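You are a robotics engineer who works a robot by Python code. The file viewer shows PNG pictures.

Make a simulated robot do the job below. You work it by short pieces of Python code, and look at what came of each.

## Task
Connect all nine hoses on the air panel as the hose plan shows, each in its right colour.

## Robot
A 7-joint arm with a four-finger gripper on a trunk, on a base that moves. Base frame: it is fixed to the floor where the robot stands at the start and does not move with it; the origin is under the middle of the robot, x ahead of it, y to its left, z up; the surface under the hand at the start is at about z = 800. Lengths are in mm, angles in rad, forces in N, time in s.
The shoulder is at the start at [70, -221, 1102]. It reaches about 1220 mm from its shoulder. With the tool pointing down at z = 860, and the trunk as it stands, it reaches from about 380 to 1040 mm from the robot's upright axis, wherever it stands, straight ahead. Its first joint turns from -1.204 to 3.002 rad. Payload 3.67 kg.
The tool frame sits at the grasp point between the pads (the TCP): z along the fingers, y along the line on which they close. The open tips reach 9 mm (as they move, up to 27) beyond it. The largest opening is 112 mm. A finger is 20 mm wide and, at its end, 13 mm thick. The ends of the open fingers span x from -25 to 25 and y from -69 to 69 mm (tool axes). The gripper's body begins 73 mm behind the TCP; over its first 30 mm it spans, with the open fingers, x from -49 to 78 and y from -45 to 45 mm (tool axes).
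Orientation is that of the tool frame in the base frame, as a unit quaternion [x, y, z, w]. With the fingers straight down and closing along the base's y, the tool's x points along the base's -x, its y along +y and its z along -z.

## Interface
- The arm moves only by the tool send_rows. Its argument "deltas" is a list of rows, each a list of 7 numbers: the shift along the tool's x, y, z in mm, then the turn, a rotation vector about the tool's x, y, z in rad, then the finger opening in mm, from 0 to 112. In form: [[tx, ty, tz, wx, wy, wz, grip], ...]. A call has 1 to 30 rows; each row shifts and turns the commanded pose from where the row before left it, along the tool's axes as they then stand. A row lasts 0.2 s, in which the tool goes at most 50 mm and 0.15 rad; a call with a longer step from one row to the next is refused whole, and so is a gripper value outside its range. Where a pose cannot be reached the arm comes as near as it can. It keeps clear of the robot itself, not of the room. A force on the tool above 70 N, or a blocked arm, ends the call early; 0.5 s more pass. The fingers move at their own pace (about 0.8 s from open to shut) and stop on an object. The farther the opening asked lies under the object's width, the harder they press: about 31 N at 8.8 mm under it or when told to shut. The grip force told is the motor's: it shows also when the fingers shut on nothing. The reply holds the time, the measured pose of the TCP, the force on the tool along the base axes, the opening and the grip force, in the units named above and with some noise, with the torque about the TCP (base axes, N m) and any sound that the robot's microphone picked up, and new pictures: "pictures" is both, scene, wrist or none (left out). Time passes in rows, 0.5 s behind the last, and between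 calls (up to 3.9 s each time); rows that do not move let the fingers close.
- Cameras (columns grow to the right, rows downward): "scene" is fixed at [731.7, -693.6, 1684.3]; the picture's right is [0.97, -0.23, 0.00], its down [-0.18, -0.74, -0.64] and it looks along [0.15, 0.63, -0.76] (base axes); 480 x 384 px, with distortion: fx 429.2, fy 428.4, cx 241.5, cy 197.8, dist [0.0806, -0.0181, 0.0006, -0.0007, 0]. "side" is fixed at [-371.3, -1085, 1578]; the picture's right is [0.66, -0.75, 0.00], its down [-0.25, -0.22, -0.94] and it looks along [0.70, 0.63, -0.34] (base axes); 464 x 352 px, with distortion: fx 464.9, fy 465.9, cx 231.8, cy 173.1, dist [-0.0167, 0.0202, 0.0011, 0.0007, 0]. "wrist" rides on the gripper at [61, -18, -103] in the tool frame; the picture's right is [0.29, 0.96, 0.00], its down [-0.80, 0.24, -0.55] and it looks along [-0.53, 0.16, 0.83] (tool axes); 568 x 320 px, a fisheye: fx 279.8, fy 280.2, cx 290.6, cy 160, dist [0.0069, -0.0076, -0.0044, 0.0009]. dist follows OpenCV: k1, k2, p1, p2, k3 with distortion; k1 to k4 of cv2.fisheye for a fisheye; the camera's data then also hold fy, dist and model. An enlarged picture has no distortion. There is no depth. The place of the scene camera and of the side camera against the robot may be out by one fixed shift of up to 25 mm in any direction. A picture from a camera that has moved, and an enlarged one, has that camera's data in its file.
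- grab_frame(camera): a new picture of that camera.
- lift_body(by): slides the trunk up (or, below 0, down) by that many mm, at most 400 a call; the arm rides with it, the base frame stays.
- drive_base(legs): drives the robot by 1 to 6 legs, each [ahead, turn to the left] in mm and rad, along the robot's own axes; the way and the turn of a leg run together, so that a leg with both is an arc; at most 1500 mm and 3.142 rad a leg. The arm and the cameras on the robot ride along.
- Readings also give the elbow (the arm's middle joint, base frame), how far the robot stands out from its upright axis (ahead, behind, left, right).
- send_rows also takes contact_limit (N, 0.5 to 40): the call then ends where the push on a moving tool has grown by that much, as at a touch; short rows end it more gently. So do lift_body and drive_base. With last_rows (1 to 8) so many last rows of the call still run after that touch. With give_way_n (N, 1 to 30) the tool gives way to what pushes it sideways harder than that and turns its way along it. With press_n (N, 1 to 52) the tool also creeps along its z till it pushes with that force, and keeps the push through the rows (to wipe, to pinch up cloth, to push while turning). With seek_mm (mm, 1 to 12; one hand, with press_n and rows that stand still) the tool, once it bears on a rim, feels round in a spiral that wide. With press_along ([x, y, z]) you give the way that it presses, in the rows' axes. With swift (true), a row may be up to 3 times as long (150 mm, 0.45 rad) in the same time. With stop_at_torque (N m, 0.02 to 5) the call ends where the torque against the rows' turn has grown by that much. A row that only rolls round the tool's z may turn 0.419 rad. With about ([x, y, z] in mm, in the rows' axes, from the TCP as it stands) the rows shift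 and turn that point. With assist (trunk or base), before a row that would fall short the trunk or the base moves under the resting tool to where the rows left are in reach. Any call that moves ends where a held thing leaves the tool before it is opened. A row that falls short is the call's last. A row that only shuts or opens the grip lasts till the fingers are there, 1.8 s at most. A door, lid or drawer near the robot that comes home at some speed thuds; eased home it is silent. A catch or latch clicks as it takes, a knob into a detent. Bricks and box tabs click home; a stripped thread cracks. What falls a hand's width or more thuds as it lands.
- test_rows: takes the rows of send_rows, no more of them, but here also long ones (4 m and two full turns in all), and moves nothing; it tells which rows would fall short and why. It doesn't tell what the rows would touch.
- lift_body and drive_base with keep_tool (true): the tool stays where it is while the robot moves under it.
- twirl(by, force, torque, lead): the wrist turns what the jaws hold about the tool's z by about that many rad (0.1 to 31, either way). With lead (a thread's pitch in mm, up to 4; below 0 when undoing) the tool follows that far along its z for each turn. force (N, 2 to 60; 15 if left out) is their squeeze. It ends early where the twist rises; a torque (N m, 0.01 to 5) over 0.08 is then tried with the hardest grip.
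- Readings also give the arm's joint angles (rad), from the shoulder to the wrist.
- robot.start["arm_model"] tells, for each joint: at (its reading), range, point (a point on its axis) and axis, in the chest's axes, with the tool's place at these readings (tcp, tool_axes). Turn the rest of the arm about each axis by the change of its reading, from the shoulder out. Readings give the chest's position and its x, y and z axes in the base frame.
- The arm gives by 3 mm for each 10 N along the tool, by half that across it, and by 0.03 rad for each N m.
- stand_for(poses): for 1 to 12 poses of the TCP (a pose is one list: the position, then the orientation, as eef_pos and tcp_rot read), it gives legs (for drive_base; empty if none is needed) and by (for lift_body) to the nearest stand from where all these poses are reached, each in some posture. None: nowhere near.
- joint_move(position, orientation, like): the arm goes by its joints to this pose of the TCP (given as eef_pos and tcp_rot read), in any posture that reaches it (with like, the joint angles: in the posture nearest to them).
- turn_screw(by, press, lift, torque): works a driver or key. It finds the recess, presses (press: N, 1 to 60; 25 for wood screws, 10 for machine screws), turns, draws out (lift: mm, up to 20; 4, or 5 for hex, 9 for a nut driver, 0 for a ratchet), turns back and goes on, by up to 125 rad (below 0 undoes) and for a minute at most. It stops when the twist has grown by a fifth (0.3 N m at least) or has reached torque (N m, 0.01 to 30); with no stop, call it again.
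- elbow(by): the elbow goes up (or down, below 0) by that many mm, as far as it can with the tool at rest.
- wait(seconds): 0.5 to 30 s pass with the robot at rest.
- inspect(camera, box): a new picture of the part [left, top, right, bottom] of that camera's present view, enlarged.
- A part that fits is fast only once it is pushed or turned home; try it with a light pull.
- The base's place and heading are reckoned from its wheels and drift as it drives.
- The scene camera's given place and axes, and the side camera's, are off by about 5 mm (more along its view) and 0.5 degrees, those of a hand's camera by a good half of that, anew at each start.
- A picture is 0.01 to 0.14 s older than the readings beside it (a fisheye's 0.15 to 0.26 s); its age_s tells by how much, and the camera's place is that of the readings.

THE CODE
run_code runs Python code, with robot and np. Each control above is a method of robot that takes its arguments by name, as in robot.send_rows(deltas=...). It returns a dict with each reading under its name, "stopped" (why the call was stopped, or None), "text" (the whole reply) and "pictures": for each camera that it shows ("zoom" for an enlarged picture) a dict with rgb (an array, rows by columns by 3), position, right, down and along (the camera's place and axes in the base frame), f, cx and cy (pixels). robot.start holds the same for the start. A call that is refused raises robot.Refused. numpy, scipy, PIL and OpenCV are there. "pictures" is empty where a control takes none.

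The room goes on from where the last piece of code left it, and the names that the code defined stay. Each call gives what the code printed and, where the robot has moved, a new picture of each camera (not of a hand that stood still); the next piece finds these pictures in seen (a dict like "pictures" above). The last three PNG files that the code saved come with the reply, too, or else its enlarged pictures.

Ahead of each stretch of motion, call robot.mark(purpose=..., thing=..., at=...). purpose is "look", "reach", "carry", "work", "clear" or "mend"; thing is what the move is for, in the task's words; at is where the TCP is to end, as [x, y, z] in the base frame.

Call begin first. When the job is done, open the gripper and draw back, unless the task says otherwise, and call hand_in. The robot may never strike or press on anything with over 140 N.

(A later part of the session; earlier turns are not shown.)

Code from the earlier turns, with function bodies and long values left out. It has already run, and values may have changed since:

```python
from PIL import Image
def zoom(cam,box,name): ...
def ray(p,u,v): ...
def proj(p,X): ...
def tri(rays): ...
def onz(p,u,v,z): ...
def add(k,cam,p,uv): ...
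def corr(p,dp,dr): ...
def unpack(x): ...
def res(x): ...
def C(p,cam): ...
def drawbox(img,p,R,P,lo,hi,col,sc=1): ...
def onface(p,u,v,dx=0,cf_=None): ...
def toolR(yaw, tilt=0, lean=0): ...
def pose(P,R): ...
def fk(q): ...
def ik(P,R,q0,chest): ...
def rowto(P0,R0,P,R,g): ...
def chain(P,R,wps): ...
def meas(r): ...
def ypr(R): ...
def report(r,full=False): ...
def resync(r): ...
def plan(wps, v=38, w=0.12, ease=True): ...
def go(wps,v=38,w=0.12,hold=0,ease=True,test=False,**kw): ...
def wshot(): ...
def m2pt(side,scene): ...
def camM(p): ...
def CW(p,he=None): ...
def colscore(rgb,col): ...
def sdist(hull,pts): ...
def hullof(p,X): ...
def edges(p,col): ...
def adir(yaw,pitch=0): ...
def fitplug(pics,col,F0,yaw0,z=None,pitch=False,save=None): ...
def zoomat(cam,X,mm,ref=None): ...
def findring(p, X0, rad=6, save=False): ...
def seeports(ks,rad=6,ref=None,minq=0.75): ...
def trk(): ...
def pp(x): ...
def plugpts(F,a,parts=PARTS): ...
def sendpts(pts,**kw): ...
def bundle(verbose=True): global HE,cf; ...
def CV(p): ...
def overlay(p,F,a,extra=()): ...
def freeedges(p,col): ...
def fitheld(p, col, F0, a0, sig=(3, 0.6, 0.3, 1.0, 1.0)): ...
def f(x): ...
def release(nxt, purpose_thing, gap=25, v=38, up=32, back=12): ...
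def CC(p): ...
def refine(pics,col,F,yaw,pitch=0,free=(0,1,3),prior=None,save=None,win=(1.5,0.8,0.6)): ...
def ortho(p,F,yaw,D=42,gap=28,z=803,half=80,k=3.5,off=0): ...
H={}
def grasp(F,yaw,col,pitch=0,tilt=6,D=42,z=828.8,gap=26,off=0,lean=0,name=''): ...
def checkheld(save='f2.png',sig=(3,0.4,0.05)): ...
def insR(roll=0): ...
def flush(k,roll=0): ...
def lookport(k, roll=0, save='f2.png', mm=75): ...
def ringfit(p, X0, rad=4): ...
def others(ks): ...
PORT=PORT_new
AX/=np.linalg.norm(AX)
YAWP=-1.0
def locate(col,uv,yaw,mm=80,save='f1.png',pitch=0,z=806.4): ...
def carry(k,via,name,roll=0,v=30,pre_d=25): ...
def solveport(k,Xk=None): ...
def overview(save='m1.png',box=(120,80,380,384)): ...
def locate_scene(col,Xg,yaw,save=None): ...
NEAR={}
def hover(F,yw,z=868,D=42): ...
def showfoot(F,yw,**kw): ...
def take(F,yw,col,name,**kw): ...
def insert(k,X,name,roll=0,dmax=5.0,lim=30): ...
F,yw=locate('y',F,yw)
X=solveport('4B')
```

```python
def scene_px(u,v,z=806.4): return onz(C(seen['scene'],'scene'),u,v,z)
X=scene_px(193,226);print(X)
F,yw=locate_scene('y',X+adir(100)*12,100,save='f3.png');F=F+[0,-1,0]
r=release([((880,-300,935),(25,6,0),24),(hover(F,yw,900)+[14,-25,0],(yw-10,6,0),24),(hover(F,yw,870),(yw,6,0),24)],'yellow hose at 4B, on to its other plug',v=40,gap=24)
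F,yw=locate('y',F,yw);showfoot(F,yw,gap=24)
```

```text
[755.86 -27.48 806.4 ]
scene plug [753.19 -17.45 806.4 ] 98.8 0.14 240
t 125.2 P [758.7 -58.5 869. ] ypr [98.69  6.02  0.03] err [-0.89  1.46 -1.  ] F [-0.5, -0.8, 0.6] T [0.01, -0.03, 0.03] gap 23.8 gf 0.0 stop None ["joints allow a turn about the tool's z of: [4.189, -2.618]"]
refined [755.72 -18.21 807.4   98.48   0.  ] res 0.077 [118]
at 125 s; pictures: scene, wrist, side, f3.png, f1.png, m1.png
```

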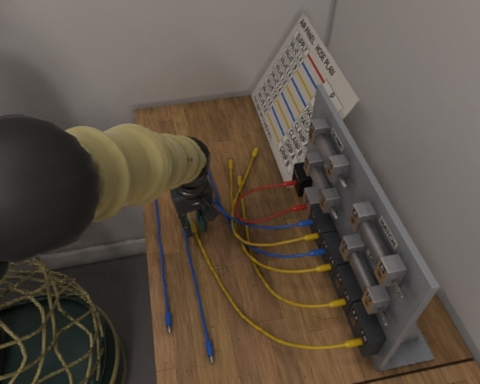

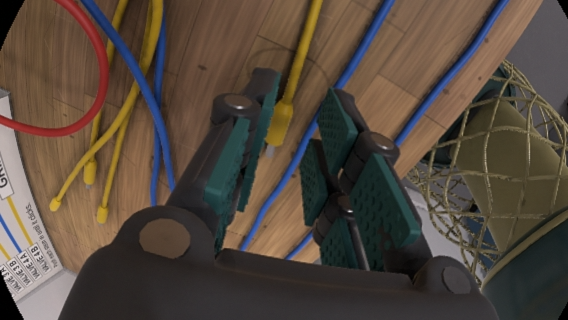

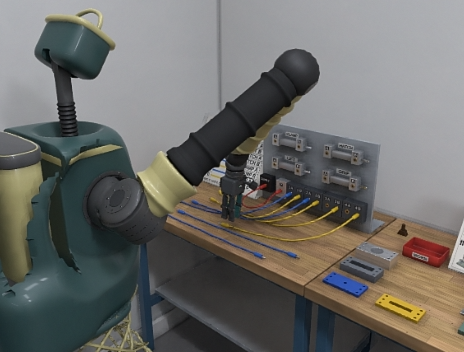

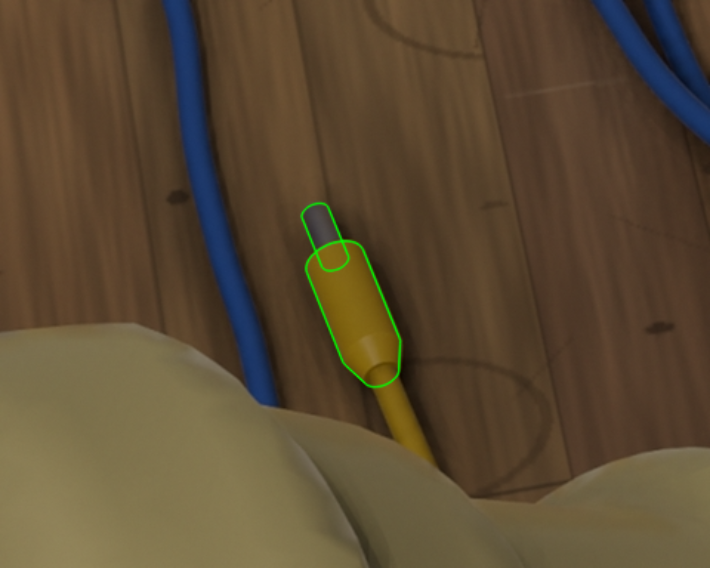

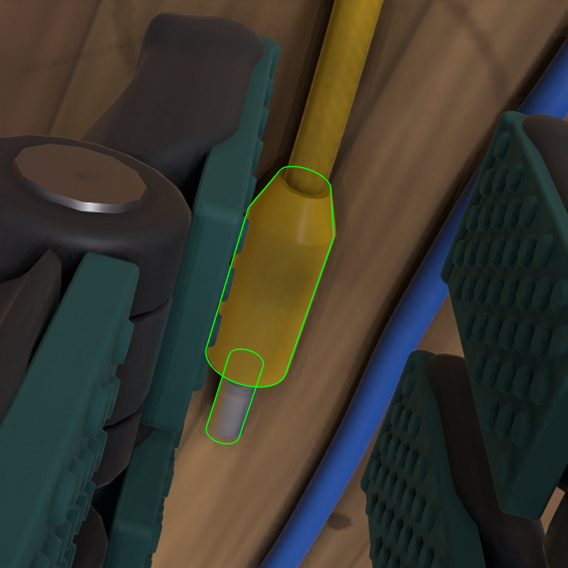

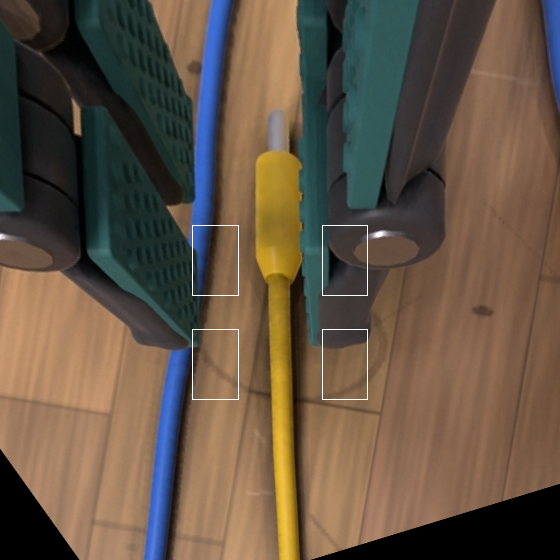

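```python
take(F,yw,'y','yellow hose from valve 4B, second plug',D=42.5,gap=21,off=-2.7)
r=carry('GB',[((768,-90,880),(90,6,0)),((812,-235,980),(48,6,0)),((885,-365,1000),(10,6,0))],'yellow hose, plug to GRIP B',v=36)
Ft,X=lookport('GB');X=solveport('GB')
overview()
```

```text
t 127.9 P [763.9 -57.7 829.1] ypr [98.2   6.25 -0.04] err [-0.76  2.15  0.2 ] F [0.0, -0.2, 4.2] T [0.06, 0.05, -0.03] gap 12.8 gf 30.7 stop None ['mean force: [-0.04, 0.22, 3.34]', "joints allow a turn about the tool's z of: [4.363, -2.618]"]
planned Ft [-39.92   0.    26.82]
refined [759.49 -17.3  806.6   97.58   0.27] res 0.038 [76]
seen Ft [-40.16  -0.88  26.85] diff [-0.25 -0.88  0.03] dyaw -0.55
t 132.0 P [ 949.  -387.3  998.2] ypr [-1.36  6.19  0.3 ] err [-2.51  0.75  0.31] F [-0.3, 0.2, -0.4] T [-0.01, -0.04, -0.01] gap 12.8 gf 30.7 stop None ["joints allow a turn about the tool's z of: [3.84, -3.491]"]
refined [ 994.35 -389.5   975.45   -1.46    0.08] res 0.031 [18]
seen Ft [-40.24  -0.51  26.85] diff [-0.08 -0.51  0.01] dyaw -0.07
port GB [1019.26 -388.82  975.19] vs map+OFF [ 0.01  0.4  -0.2 ] 0.56
ports [('GB', np.float32(0.55)), ('LB', np.float32(0.87))] offset [ 0.62 -1.16  0.26] cost 0.6
at 139 s; pictures: scene, wrist, side, f1.png, f2.png, m1.png
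```

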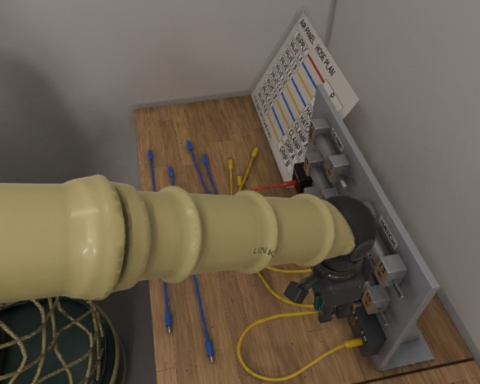

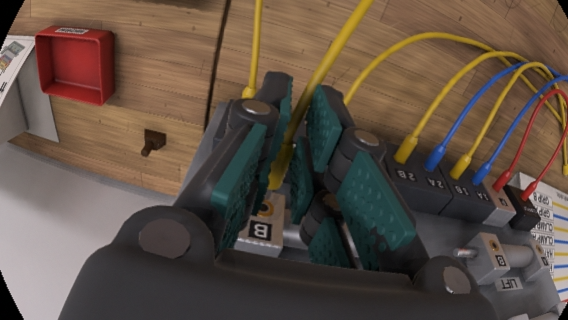

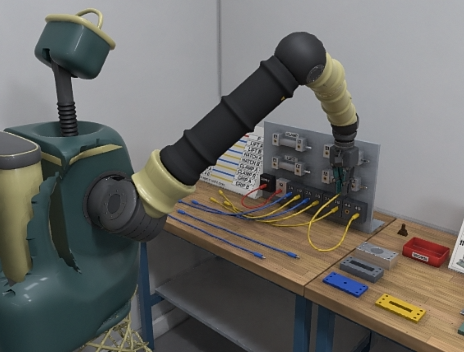

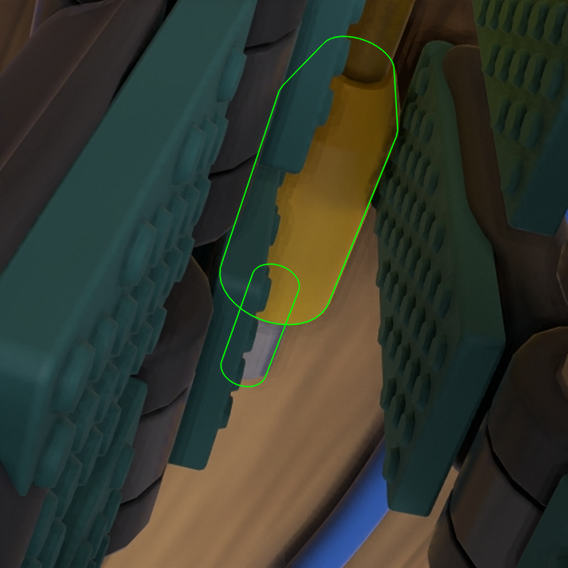

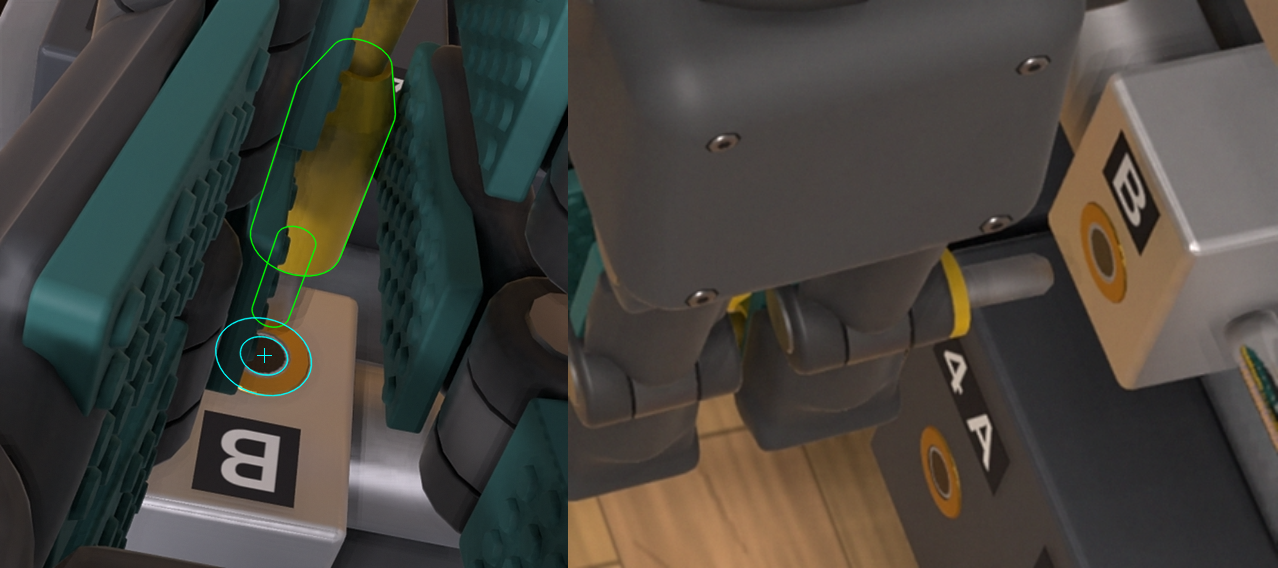

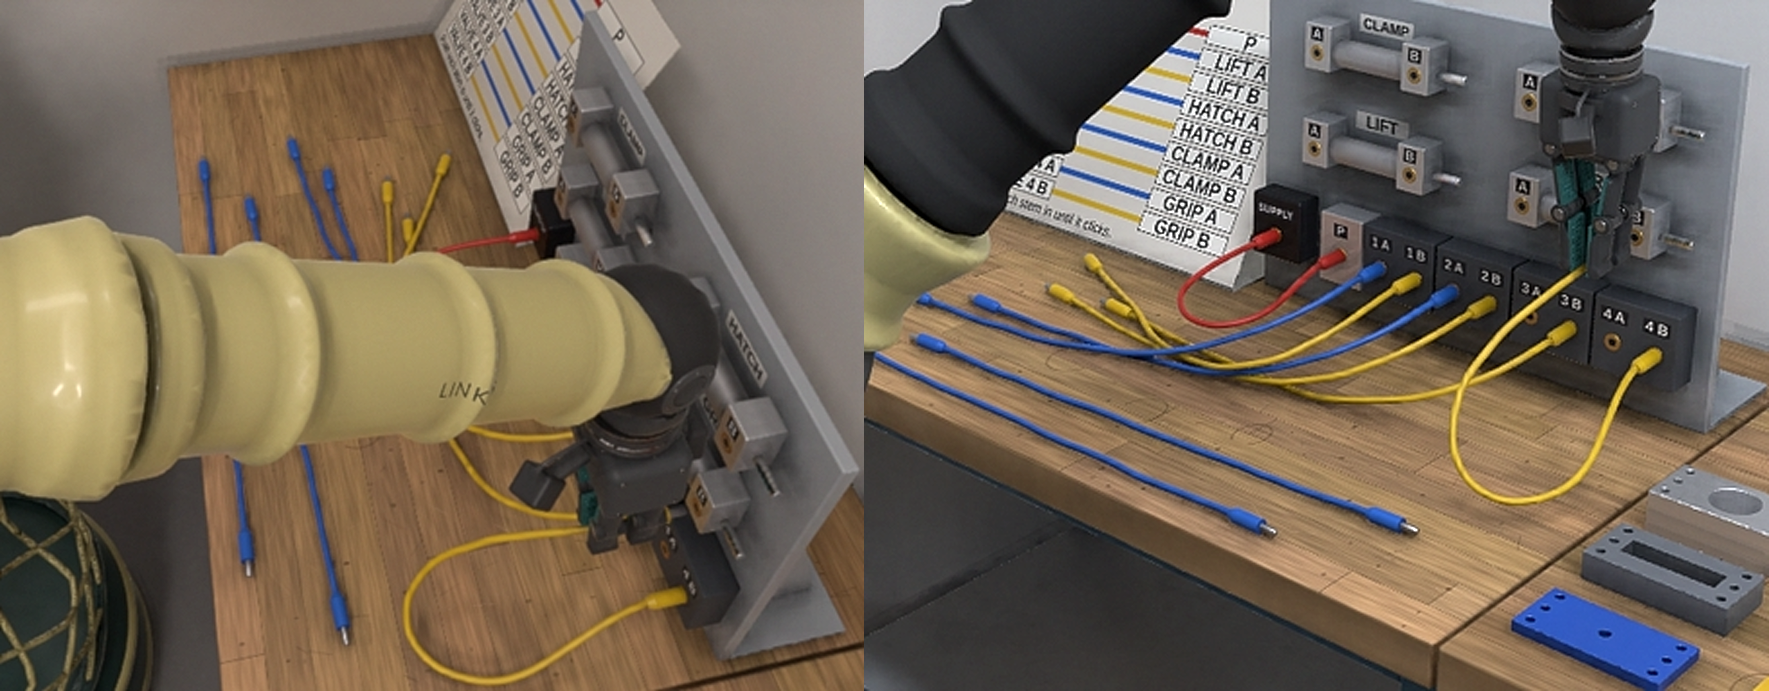

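```python
r=insert('GB',X+[-0.2,-0.1,0.1],'yellow hose, push stem into GRIP B')
overview()
```

```text
t 143.4 P [ 974.6 -387.   997.5] ypr [-1.25  6.31  0.18] err [1.07 1.08 0.15] F [3.7, 0.5, 0.6] T [0.0, -0.04, -0.01] gap 12.8 gf 30.5 stop None ['mean force: [3.36, -0.84, 0.72]', "joints allow a turn about the tool's z of: [3.84, -3.491]", 'heard: snap']
at 143 s; pictures: scene, wrist, side, f2.png, m1.png
```

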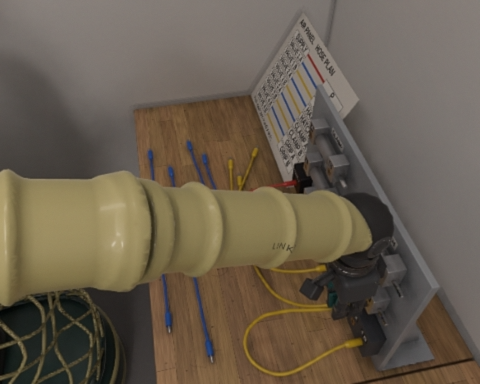

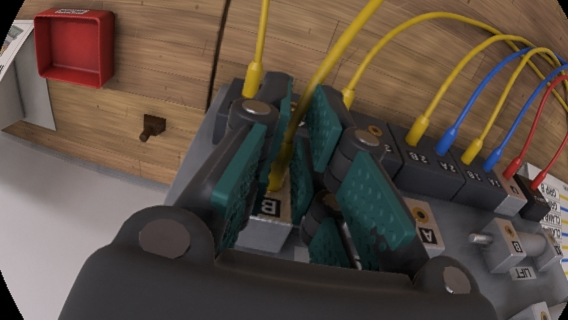

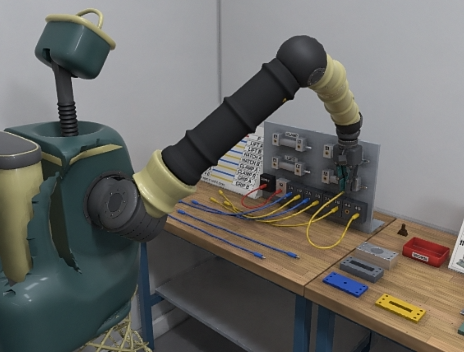

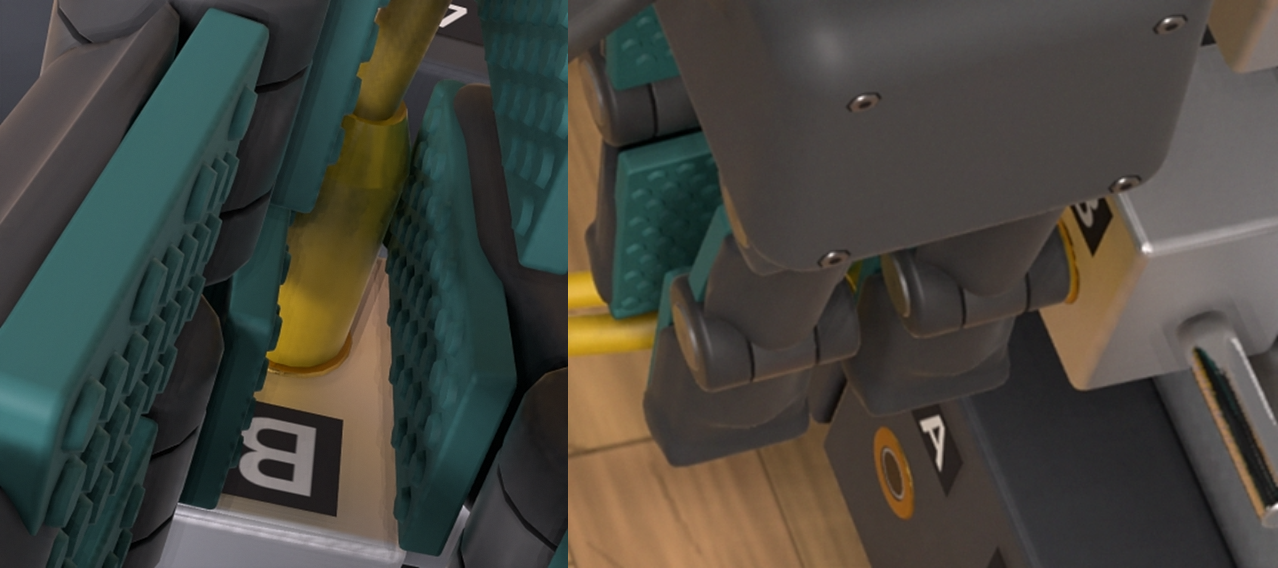

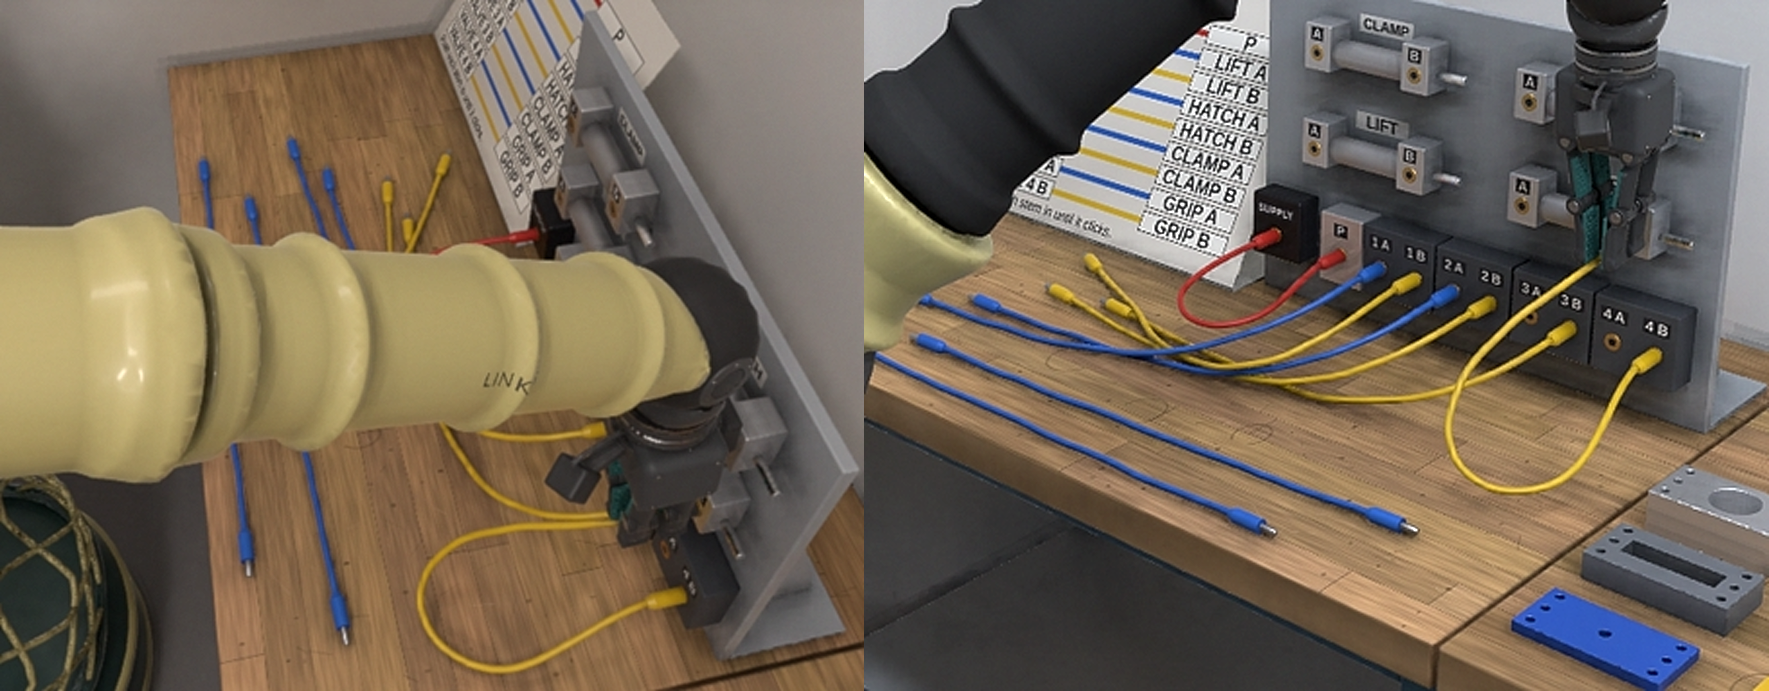

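```python
F,yw=locate_scene('b',NEAR[1][0],NEAR[1][1]);F=F+[0,-0.5,0]
r=release([((850,-340,1015),(-40,6,0),24),(hover(F,yw,925)+[10,0,0],(yw+6,6,0),24),(hover(F,yw,870),(yw,6,0),24)],'yellow hose at GRIP B, on to a blue plug',v=40,gap=24)
F,yw=locate('b',F,yw);showfoot(F,yw,gap=24)
overview('m2.png')
```

```text
scene plug [ 741.15 -353.6   806.4 ] -88.3 0.2 312
t 147.8 P [ 737.9 -312.5  869.5] ypr [-88.7    5.76   0.02] err [-1.97 -0.38 -0.5 ] F [0.1, -0.2, -0.3] T [0.0, 0.01, -0.02] gap 23.6 gf 0.1 stop None ["joints allow a turn about the tool's z of: [2.094, -5.585]"]
refined [ 741.09 -352.34  807.4   -88.32    0.  ] res 0.051 [131]
at 148 s; pictures: scene, wrist, side, f1.png, m1.png, m2.png
```

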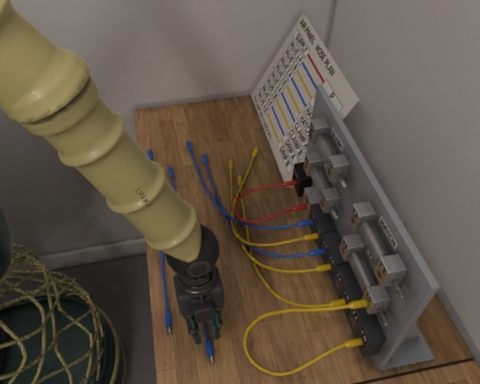

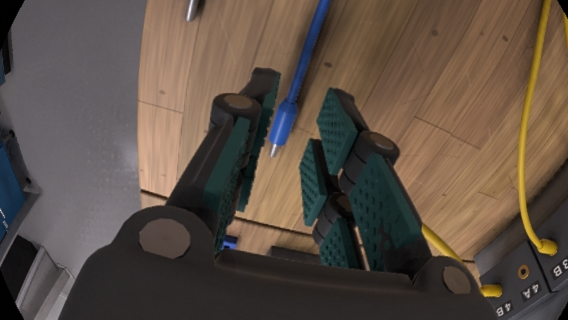

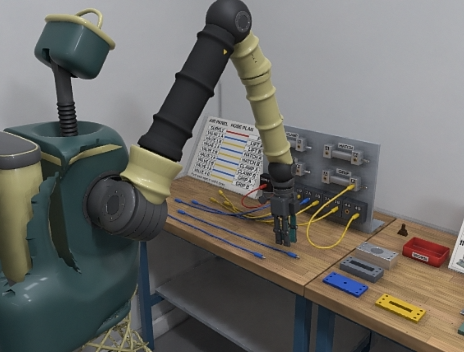

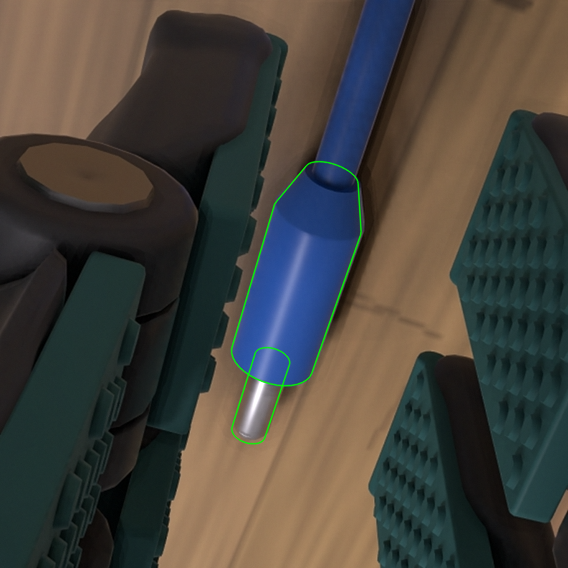

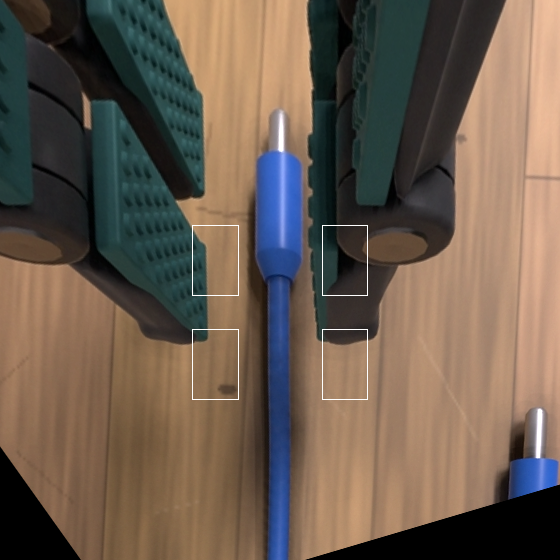

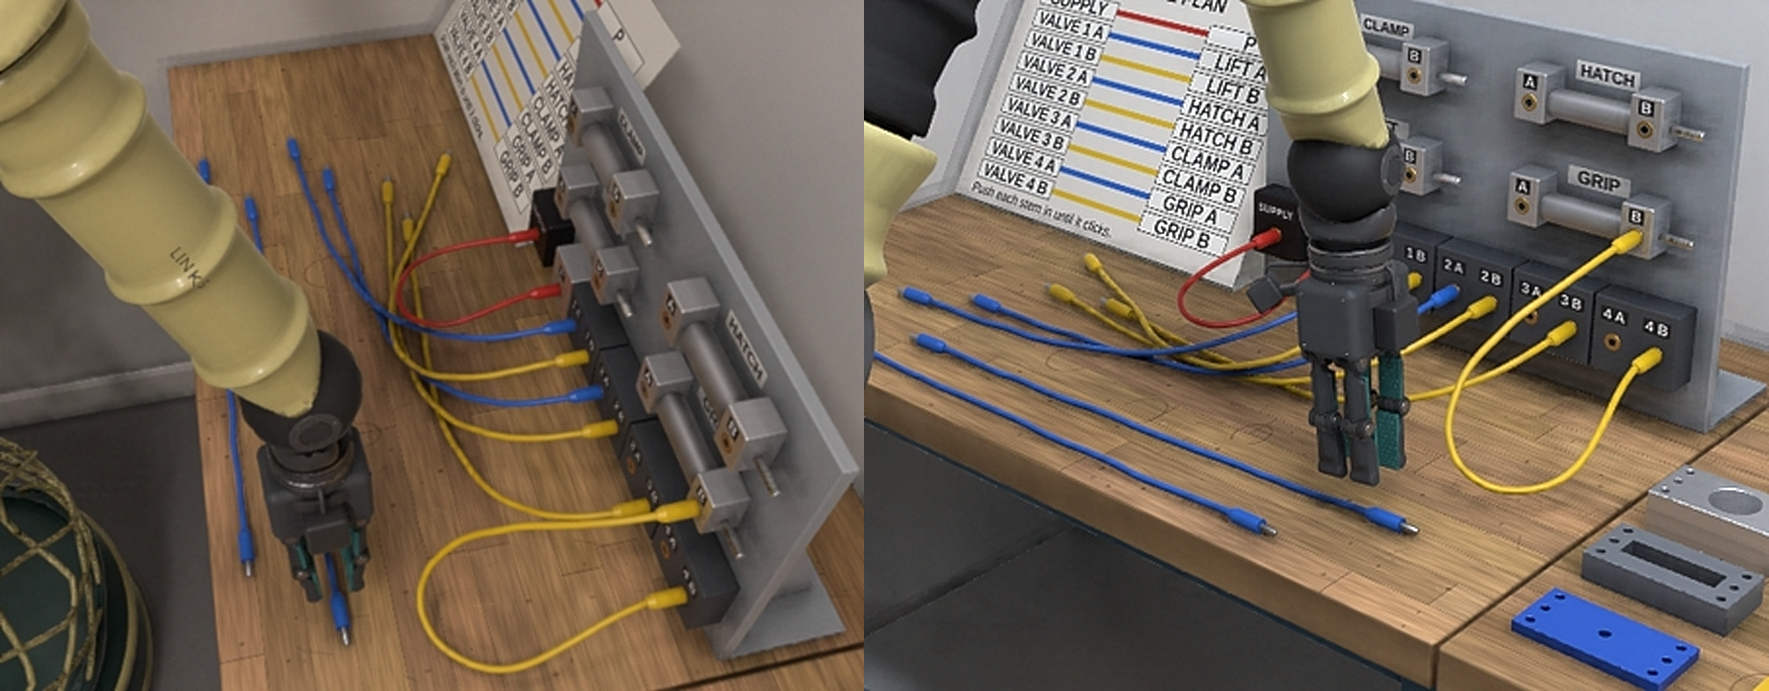

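```python
take(F,yw,'b','blue hose for valve 3A, first plug',D=42.5)
r=carry('3A',[((750,-305,865),(-78,6,0)),((820,-290,908),(-35,6,0)),((895,-293,910),(-6,6,0))],'blue hose, plug to valve 3A',v=34)
Ft,X=lookport('3A');X=solveport('3A')
```

```text
t 150.5 P [ 739.  -308.3  829.3] ypr [-88.7    5.84  -0.07] err [-0.85  1.56  0.4 ] F [-0.6, 0.2, 2.6] T [-0.08, 0.03, -0.04] gap 13.2 gf 31.0 stop None ['mean force: [-0.46, 0.52, 3.13]', "joints allow a turn about the tool's z of: [2.269, -5.585]"]
planned Ft [-39.92   0.    26.76]
refined [ 740.61 -353.24  806.41  -87.32   -0.07] res 0.052 [48]
seen Ft [-40.83  -0.21  26.85] diff [-0.91 -0.21  0.09] dyaw 1.37
t 154.3 P [ 950.7 -293.4  897.8] ypr [-1.49  6.31 -0.03] err [-1.74  0.83 -0.07] F [0.3, 0.3, -0.1] T [0.0, 0.0, -0.02] gap 13.2 gf 30.7 stop None ["joints allow a turn about the tool's z of: [3.665, -3.665]"]
refined [ 996.01 -295.77  875.71   -1.2     0.36] res 0.051 [71]
seen Ft [-40.87  -0.39  26.86] diff [-0.04 -0.39  0.  ] dyaw 0.28
port 3A [1020.86 -294.61  874.34] vs map+OFF [ 0.01  0.8  -1.1 ] 0.55
ports [('3A', np.float32(0.54)), ('4A', np.float32(0.84))] offset [-0.67 -0.92  0.55] cost 0.6
at 154 s; pictures: scene, wrist, side, f1.png, f2.png
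```

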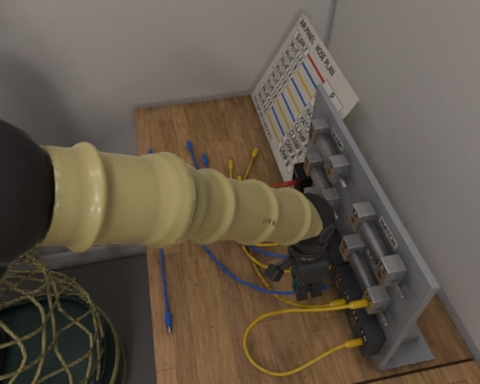

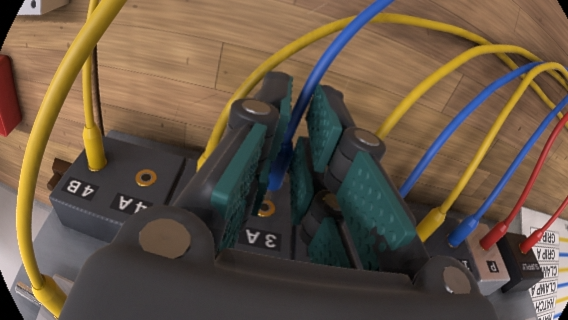

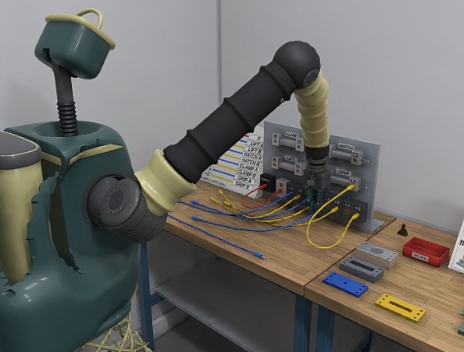

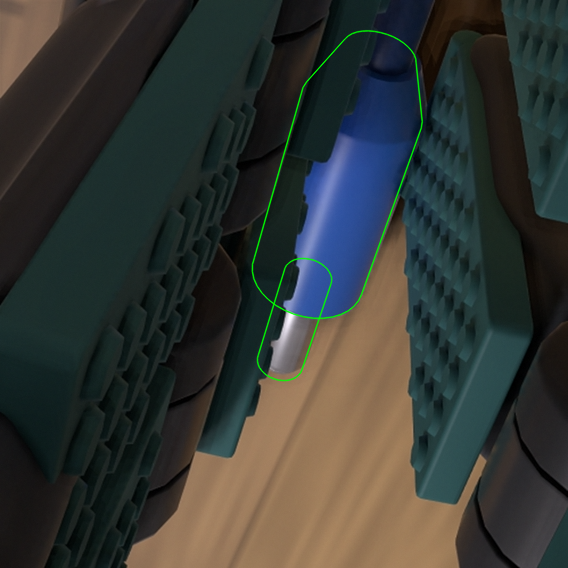

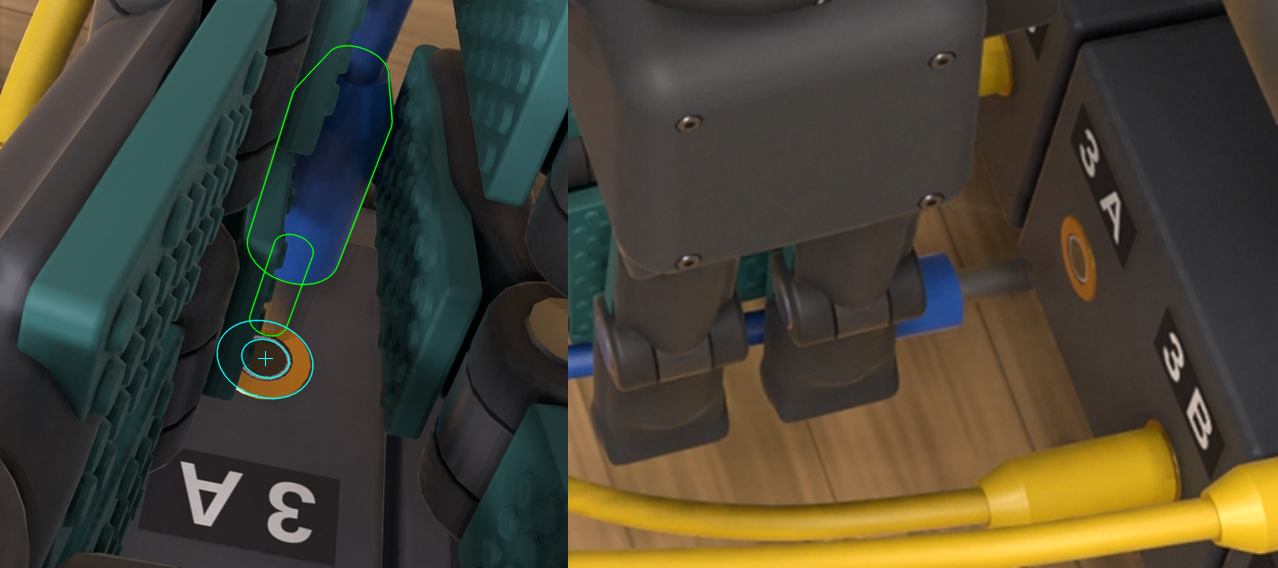

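```python
r=insert('3A',X+[0,-0.2,0],'blue hose, push stem into valve 3A')
za=zoom('scene',[230,280,400,384],'za');zb=zoom('side',[295,170,375,260],'zb')
Image.fromarray(np.hstack([za['rgb'][:354],zb['rgb']])).save('m1.png')
```

```text
t 157.7 P [ 974.8 -293.6  897.6] ypr [-1.37  6.42  0.08] err [1.44 0.52 0.08] F [9.6, -2.1, -0.8] T [-0.05, -0.14, -0.04] gap 13.2 gf 30.8 stop None ['mean force: [7.99, -1.14, -0.73]', "joints allow a turn about the tool's z of: [3.665, -3.665]", 'heard: snap']
at 158 s; pictures: scene, wrist, side, za.png, zb.png, m1.png
```

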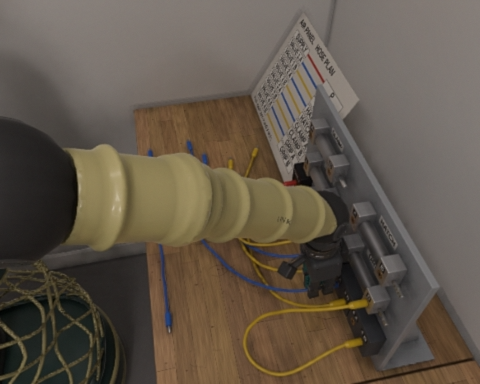

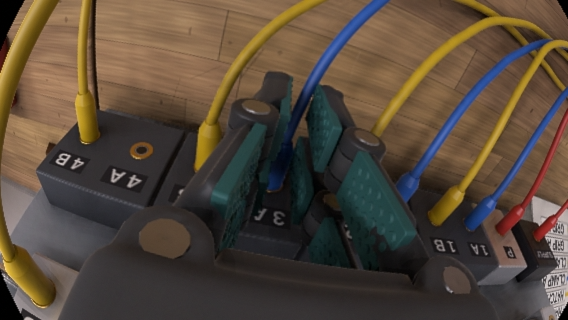

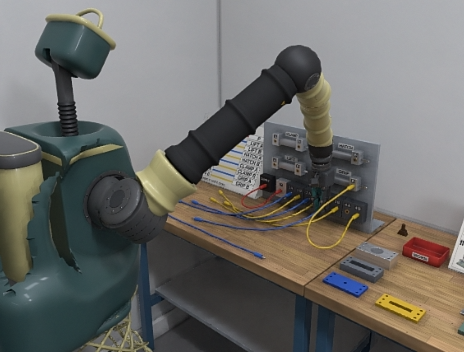

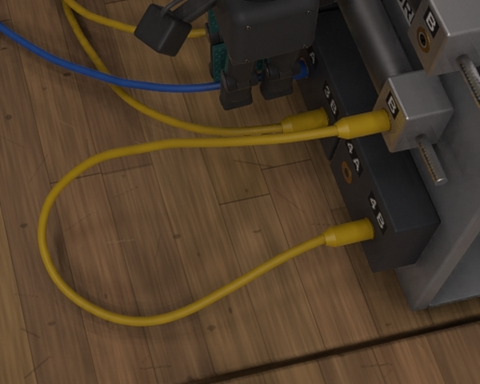

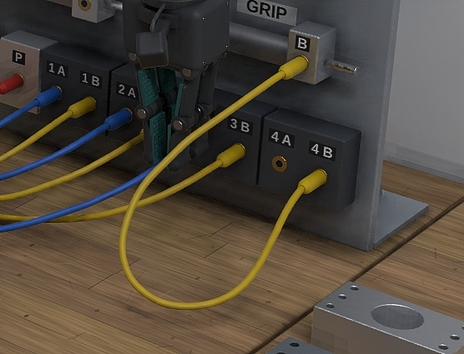

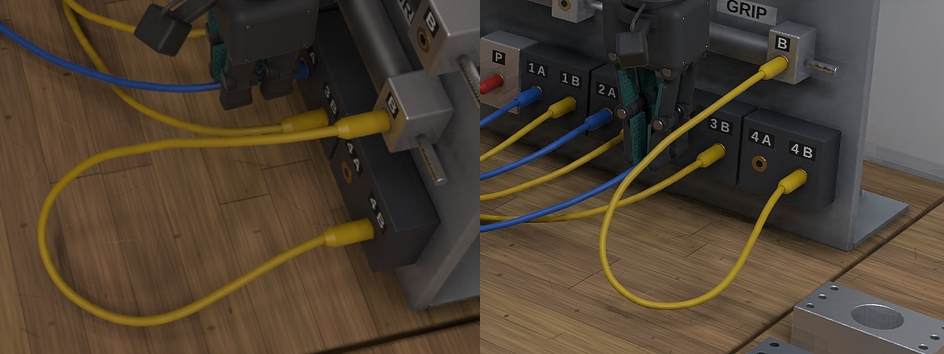

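```python
from scipy.interpolate import splprep,splev
def trace(pa,A,pb,B,n=24):
    def sp(P,m):
        t,_=splprep(np.array(P,float).T,s=0,k=min(3,len(P)-1));return np.array(splev(np.linspace(0,1,m),t)).T
    A=sp(A,n);B=sp(B,300);rb=[ray(pb,*b) for b in B];out=[]
    for i,a in enumerate(A):
        ra=ray(pa,*a);c=[(tri([ra,q]),j) for j,q in enumerate(rb) if abs(j/300-i/(n-1))<0.13]
        (X,e),j=min(c,key=lambda t:t[0][1][0]+abs(t[1]/300-i/(n-1))*4);out.append([*X,e[0]])
    return np.array(out)
L4B=trace(C(za,'scene'),[(335,130),(260,140),(170,144),(100,157),(55,192),(42,240),(70,293),(140,321),(210,298),(270,263),(325,238)],C(zb,'side'),[(280,74),(230,110),(180,147),(140,190),(123,245),(140,288),(190,306),(235,292),(262,260),(280,222),(301,189)])
print(L4B)
BOXES=[((-28,-40,-138),(28,40,-73)),((-49,-16,-120),(-28,16,-83)),((44,-35,-122),(79,-1,-86)),((26,-26,-125),(50,-4,-105)),((-26,-20,-15),(26,20,26)),((-27,-28,-33),(27,28,-12)),((-26,-33,-75),(26,33,-30)),((-40,-40,-190),(40,40,-138))]
def clear(P,R,pts,rad=3):
    q=(np.atleast_2d(pts)[:,:3]-P)@R;best=(1e9,)
    for i,(lo,hi) in enumerate(BOXES):
        d=np.linalg.norm(np.maximum(np.maximum(np.array(lo)-q,q-np.array(hi)),0),axis=1)-rad
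        if d.min()<best[0]: best=(round(d.min(),1),i,np.round(np.atleast_2d(pts)[d.argmin(),:3]))
    return best
def dense(L,m=8): 
    t=np.linspace(0,len(L)-1,len(L)*m);return np.stack([np.interp(t,np.arange(len(L)),L[:,i]) for i in range(3)],1)
def plugline(k): return np.array([PORT[k]-AX*s for s in np.linspace(0,28,8)])
for roll in(-22,-26,-30):
    for d in(0,25,37,60):
        P=flush('4A',roll)-AX*d;R=insR(roll)
        print(roll,d,'loop',clear(P,R,dense(L4B)),'GB',clear(P,R,plugline('GB'),6.5),'3B',clear(P,R,plugline('3B'),6.5))
```

```text
[[ 987.62 -385.2   972.63    0.88]
 [ 969.65 -384.21  970.36    0.19]
 [ 953.27 -379.44  963.91    0.19]
 [ 936.9  -374.21  957.81    0.14]
 [ 920.91 -366.86  949.12    0.  ]
 [ 904.5  -359.71  940.56    0.14]
 [ 888.01 -351.18  928.97    0.08]
 [ 870.85 -343.99  916.86    0.09]
 [ 852.9  -340.44  905.55    0.07]
 [ 838.36 -331.16  869.58    0.03]
 [ 822.25 -339.33  859.3     0.11]
 [ 811.79 -351.13  844.76    0.11]
 [ 809.29 -366.4   830.72    0.01]
 [ 814.8  -384.07  822.54    0.33]
 [ 826.05 -400.73  819.77    0.2 ]
 [ 841.3  -414.57  821.02    0.17]
 [ 858.85 -423.58  825.      0.22]
 [ 877.14 -428.78  834.17    0.05]
 [ 895.5  -429.46  844.38    0.04]
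 [ 912.77 -428.66  857.52    0.01]
 [ 929.5  -426.9   869.48    0.02]
 [ 948.23 -422.42  872.39    0.03]
 [ 967.83 -418.09  873.34    0.1 ]
 [ 988.69 -414.21  872.11    0.86]]
-22 0 loop (np.float64(-3.0), 6, array([ 945., -377.,  961.])) GB (np.float64(5.0), 0, array([ 991., -387.,  974.])) 3B (np.float64(14.3), 4, array([ 992., -333.,  875.]))
-22 25 loop (np.float64(-3.0), 6, array([ 945., -377.,  961.])) GB (np.float64(16.9), 0, array([ 991., -387.,  974.])) 3B (np.float64(18.2), 4, array([ 992., -333.,  875.]))
-22 37 loop (np.float64(-3.0), 6, array([ 945., -377.,  961.])) GB (np.float64(27.7), 0, array([ 991., -387.,  974.])) 3B (np.float64(26.2), 4, array([ 992., -333.,  875.]))
-22 60 loop (np.float64(-3.0), 6, array([ 935., -373.,  957.])) GB (np.float64(45.2), 1, array([ 991., -387.,  974.])) 3B (np.float64(45.9), 4, array([ 992., -333.,  875.]))
-26 0 loop (np.float64(1.4), 6, array([ 943., -376.,  960.])) GB (np.float64(11.5), 0, array([ 991., -387.,  974.])) 3B (np.float64(13.1), 4, array([ 992., -333.,  875.]))
-26 25 loop (np.float64(-3.0), 6, array([ 933., -372.,  956.])) GB (np.float64(20.8), 0, array([ 991., -387.,  974.])) 3B (np.float64(17.4), 4, array([ 992., -333.,  875.]))
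-26 37 loop (np.float64(-3.0), 6, array([ 933., -372.,  956.])) GB (np.float64(30.5), 0, array([ 991., -387.,  974.])) 3B (np.float64(25.7), 4, array([ 992., -333.,  875.]))
-26 60 loop (np.float64(-3.0), 6, array([ 933., -372.,  956.])) GB (np.float64(50.4), 1, array([ 991., -387.,  974.])) 3B (np.float64(45.7), 4, array([ 992., -333.,  875.]))
-30 0 loop (np.float64(6.3), 6, array([ 941., -375.,  959.])) GB (np.float64(18.4), 0, array([ 991., -387.,  974.])) 3B (np.float64(11.6), 5, array([ 992., -333.,  875.]))
-30 25 loop (np.float64(-3.0), 6, array([ 925., -369.,  951.])) GB (np.float64(25.8), 0, array([ 991., -387.,  974.])) 3B (np.float64(16.4), 4, array([ 992., -333.,  875.]))
-30 37 loop (np.float64(-3.0), 6, array([ 925., -369.,  951.])) GB (np.float64(34.3), 0, array([ 991., -387.,  974.])) 3B (np.float64(25.1), 4, array([ 992., -333.,  875.]))
-30 60 loop (np.float64(-3.0), 6, array([ 925., -369.,  951.])) GB (np.float64(54.1), 6, array([ 991., -387.,  974.])) 3B (np.float64(45.5), 4, array([ 992., -333.,  875.]))
at 158 s; pictures: none, as the robot has not moved
```

```python
F,yw=locate_scene('b',NEAR[0][0],NEAR[0][1])
r=release([((830,-250,932),(-40,6,0),24),(hover(F,yw,900)+[20,-2,0],(yw+6,6,0),24),(hover(F,yw,870),(yw,6,0),24)],'blue hose at 3A, on to the last blue plug',v=40,gap=24)
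F,yw=locate('b',F,yw);showfoot(F,yw,gap=24);print(r['joint angles'])
```

```text
scene plug [ 666.69 -273.1   806.4 ] -91.1 0.2 283
t 161.9 P [ 666.6 -229.4  869.8] ypr [-91.37   5.99   0.23] err [-0.92  1.71 -0.2 ] F [0.1, 0.8, -1.1] T [-0.03, 0.03, 0.01] gap 23.8 gf 0.0 stop None ["joints allow a turn about the tool's z of: [1.396, -5.76]"]
refined [ 665.96 -270.99  807.4   -91.78    0.  ] res 0.104 [143]
[2.656, -0.066, 0.005, 2.389, -0.183, -0.271, 1.808]
at 162 s; pictures: scene, wrist, side, f1.png, m1.png
```

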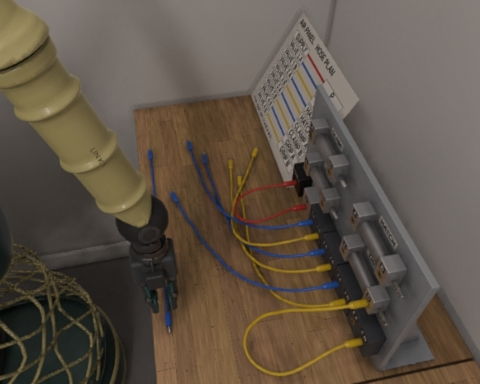

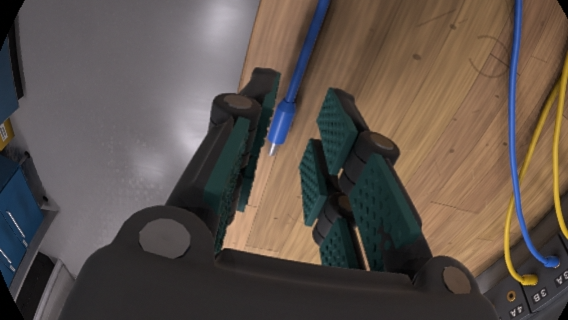

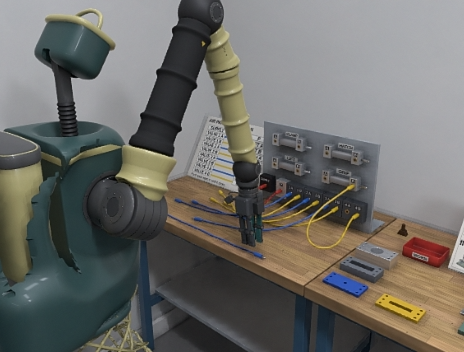

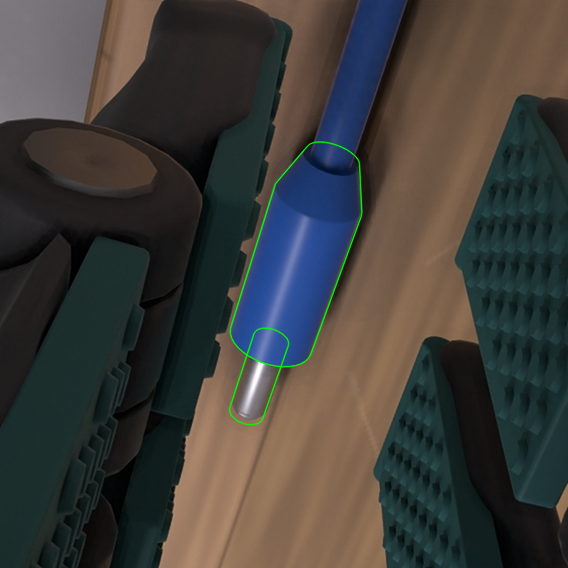

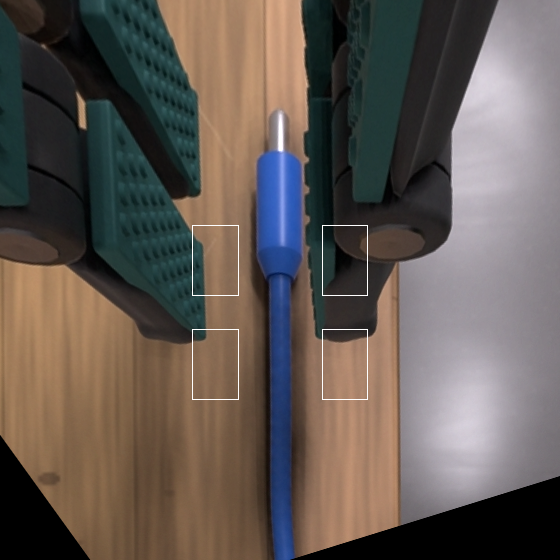

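```python
take(F,yw,'b','blue hose for valve 4A, first plug',D=42.3)
def viaF(Fp,a): return (np.array(Fp,float)-toolR(*a)@H['Ft'],a)
roll=-28;pre=flush('4A',roll)-AX*25;ai=(YAWP,H['rel'],roll)
via=[((678,-262,862),(-85,6,0)),viaF((790,-315,890),(-45,6,-8)),viaF((900,-305,902),(-18,6,-20)),viaF((957,-342,898),(-4,6,-27)),viaF((981,-371,880),(-1,6,-28))]
for P,a in via[1:]+[(pre,ai)]: print(P,clear(P,toolR(*a),dense(L4B)),clear(P,toolR(*a),plugline('GB'),6.5))
robot.mark(purpose='carry',thing='blue hose, plug to valve 4A',at=pre.tolist())
r=go([(P,a,0) for P,a in via]+[(pre,ai,0)],v=30,test=True)
Ft,X=lookport('4A');X=solveport('4A')
overview()
```

```text
t 164.7 P [ 666.5 -227.3  829. ] ypr [-91.77   6.08   0.34] err [-0.77  1.41  0.1 ] F [-0.2, 0.3, 3.0] T [-0.05, 0.04, -0.01] gap 13.0 gf 31.2 stop None ['mean force: [0.09, 0.27, 3.35]', "joints allow a turn about the tool's z of: [1.745, -5.934]"]
planned Ft [-39.72   0.    26.8 ]
refined [ 665.67 -272.6   806.44  -91.87    0.07] res 0.043 [64]
seen Ft [-41.3   -0.32  26.97] diff [-1.58 -0.32  0.17] dyaw -0.05
[ 761.18 -281.75  912.29] (np.float64(59.3), 4, array([ 826., -337.,  862.])) (np.float64(200.7), 1, array([ 991., -387.,  974.]))
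[ 860.64 -284.12  923.15] (np.float64(25.1), 4, array([ 862., -342.,  912.])) (np.float64(131.7), 5, array([ 991., -387.,  974.]))
[ 913.93 -328.75  918.05] (np.float64(1.8), 4, array([ 884., -349.,  926.])) (np.float64(64.4), 6, array([ 991., -387.,  974.]))
[ 937.3  -359.67  899.87] (np.float64(-3.0), 6, array([ 925., -369.,  951.])) (np.float64(35.7), 6, array([ 991., -387.,  974.]))
[ 950.76 -365.59  895.28] (np.float64(-3.0), 6, array([ 929., -371.,  954.])) (np.float64(23.5), 0, array([ 991., -387.,  974.]))
t 169.0 P [ 950.5 -365.6  894.5] ypr [ -1.57   6.3  -27.97] err [-0.26 -0.01 -0.78] F [-0.1, 0.7, 0.6] T [-0.01, 0.02, 0.0] gap 13.0 gf 30.9 stop None ["joints allow a turn about the tool's z of: [2.618, -3.84]"]
refined [ 994.75 -377.69  875.58   -1.29    0.23] res 0.068 [80]
seen Ft [-41.58  -0.41  27.22] diff [-0.28 -0.41  0.25] dyaw 0.1
port 4A [1019.47 -376.45  875.21] vs map+OFF [ 0.02  0.9  -0.2 ] 0.58
ports [('4A', np.float32(0.57))] offset [ 0.12 -0.71  0.7 ] cost 0.3
at 169 s; pictures: scene, wrist, side, f1.png, f2.png, m1.png
```

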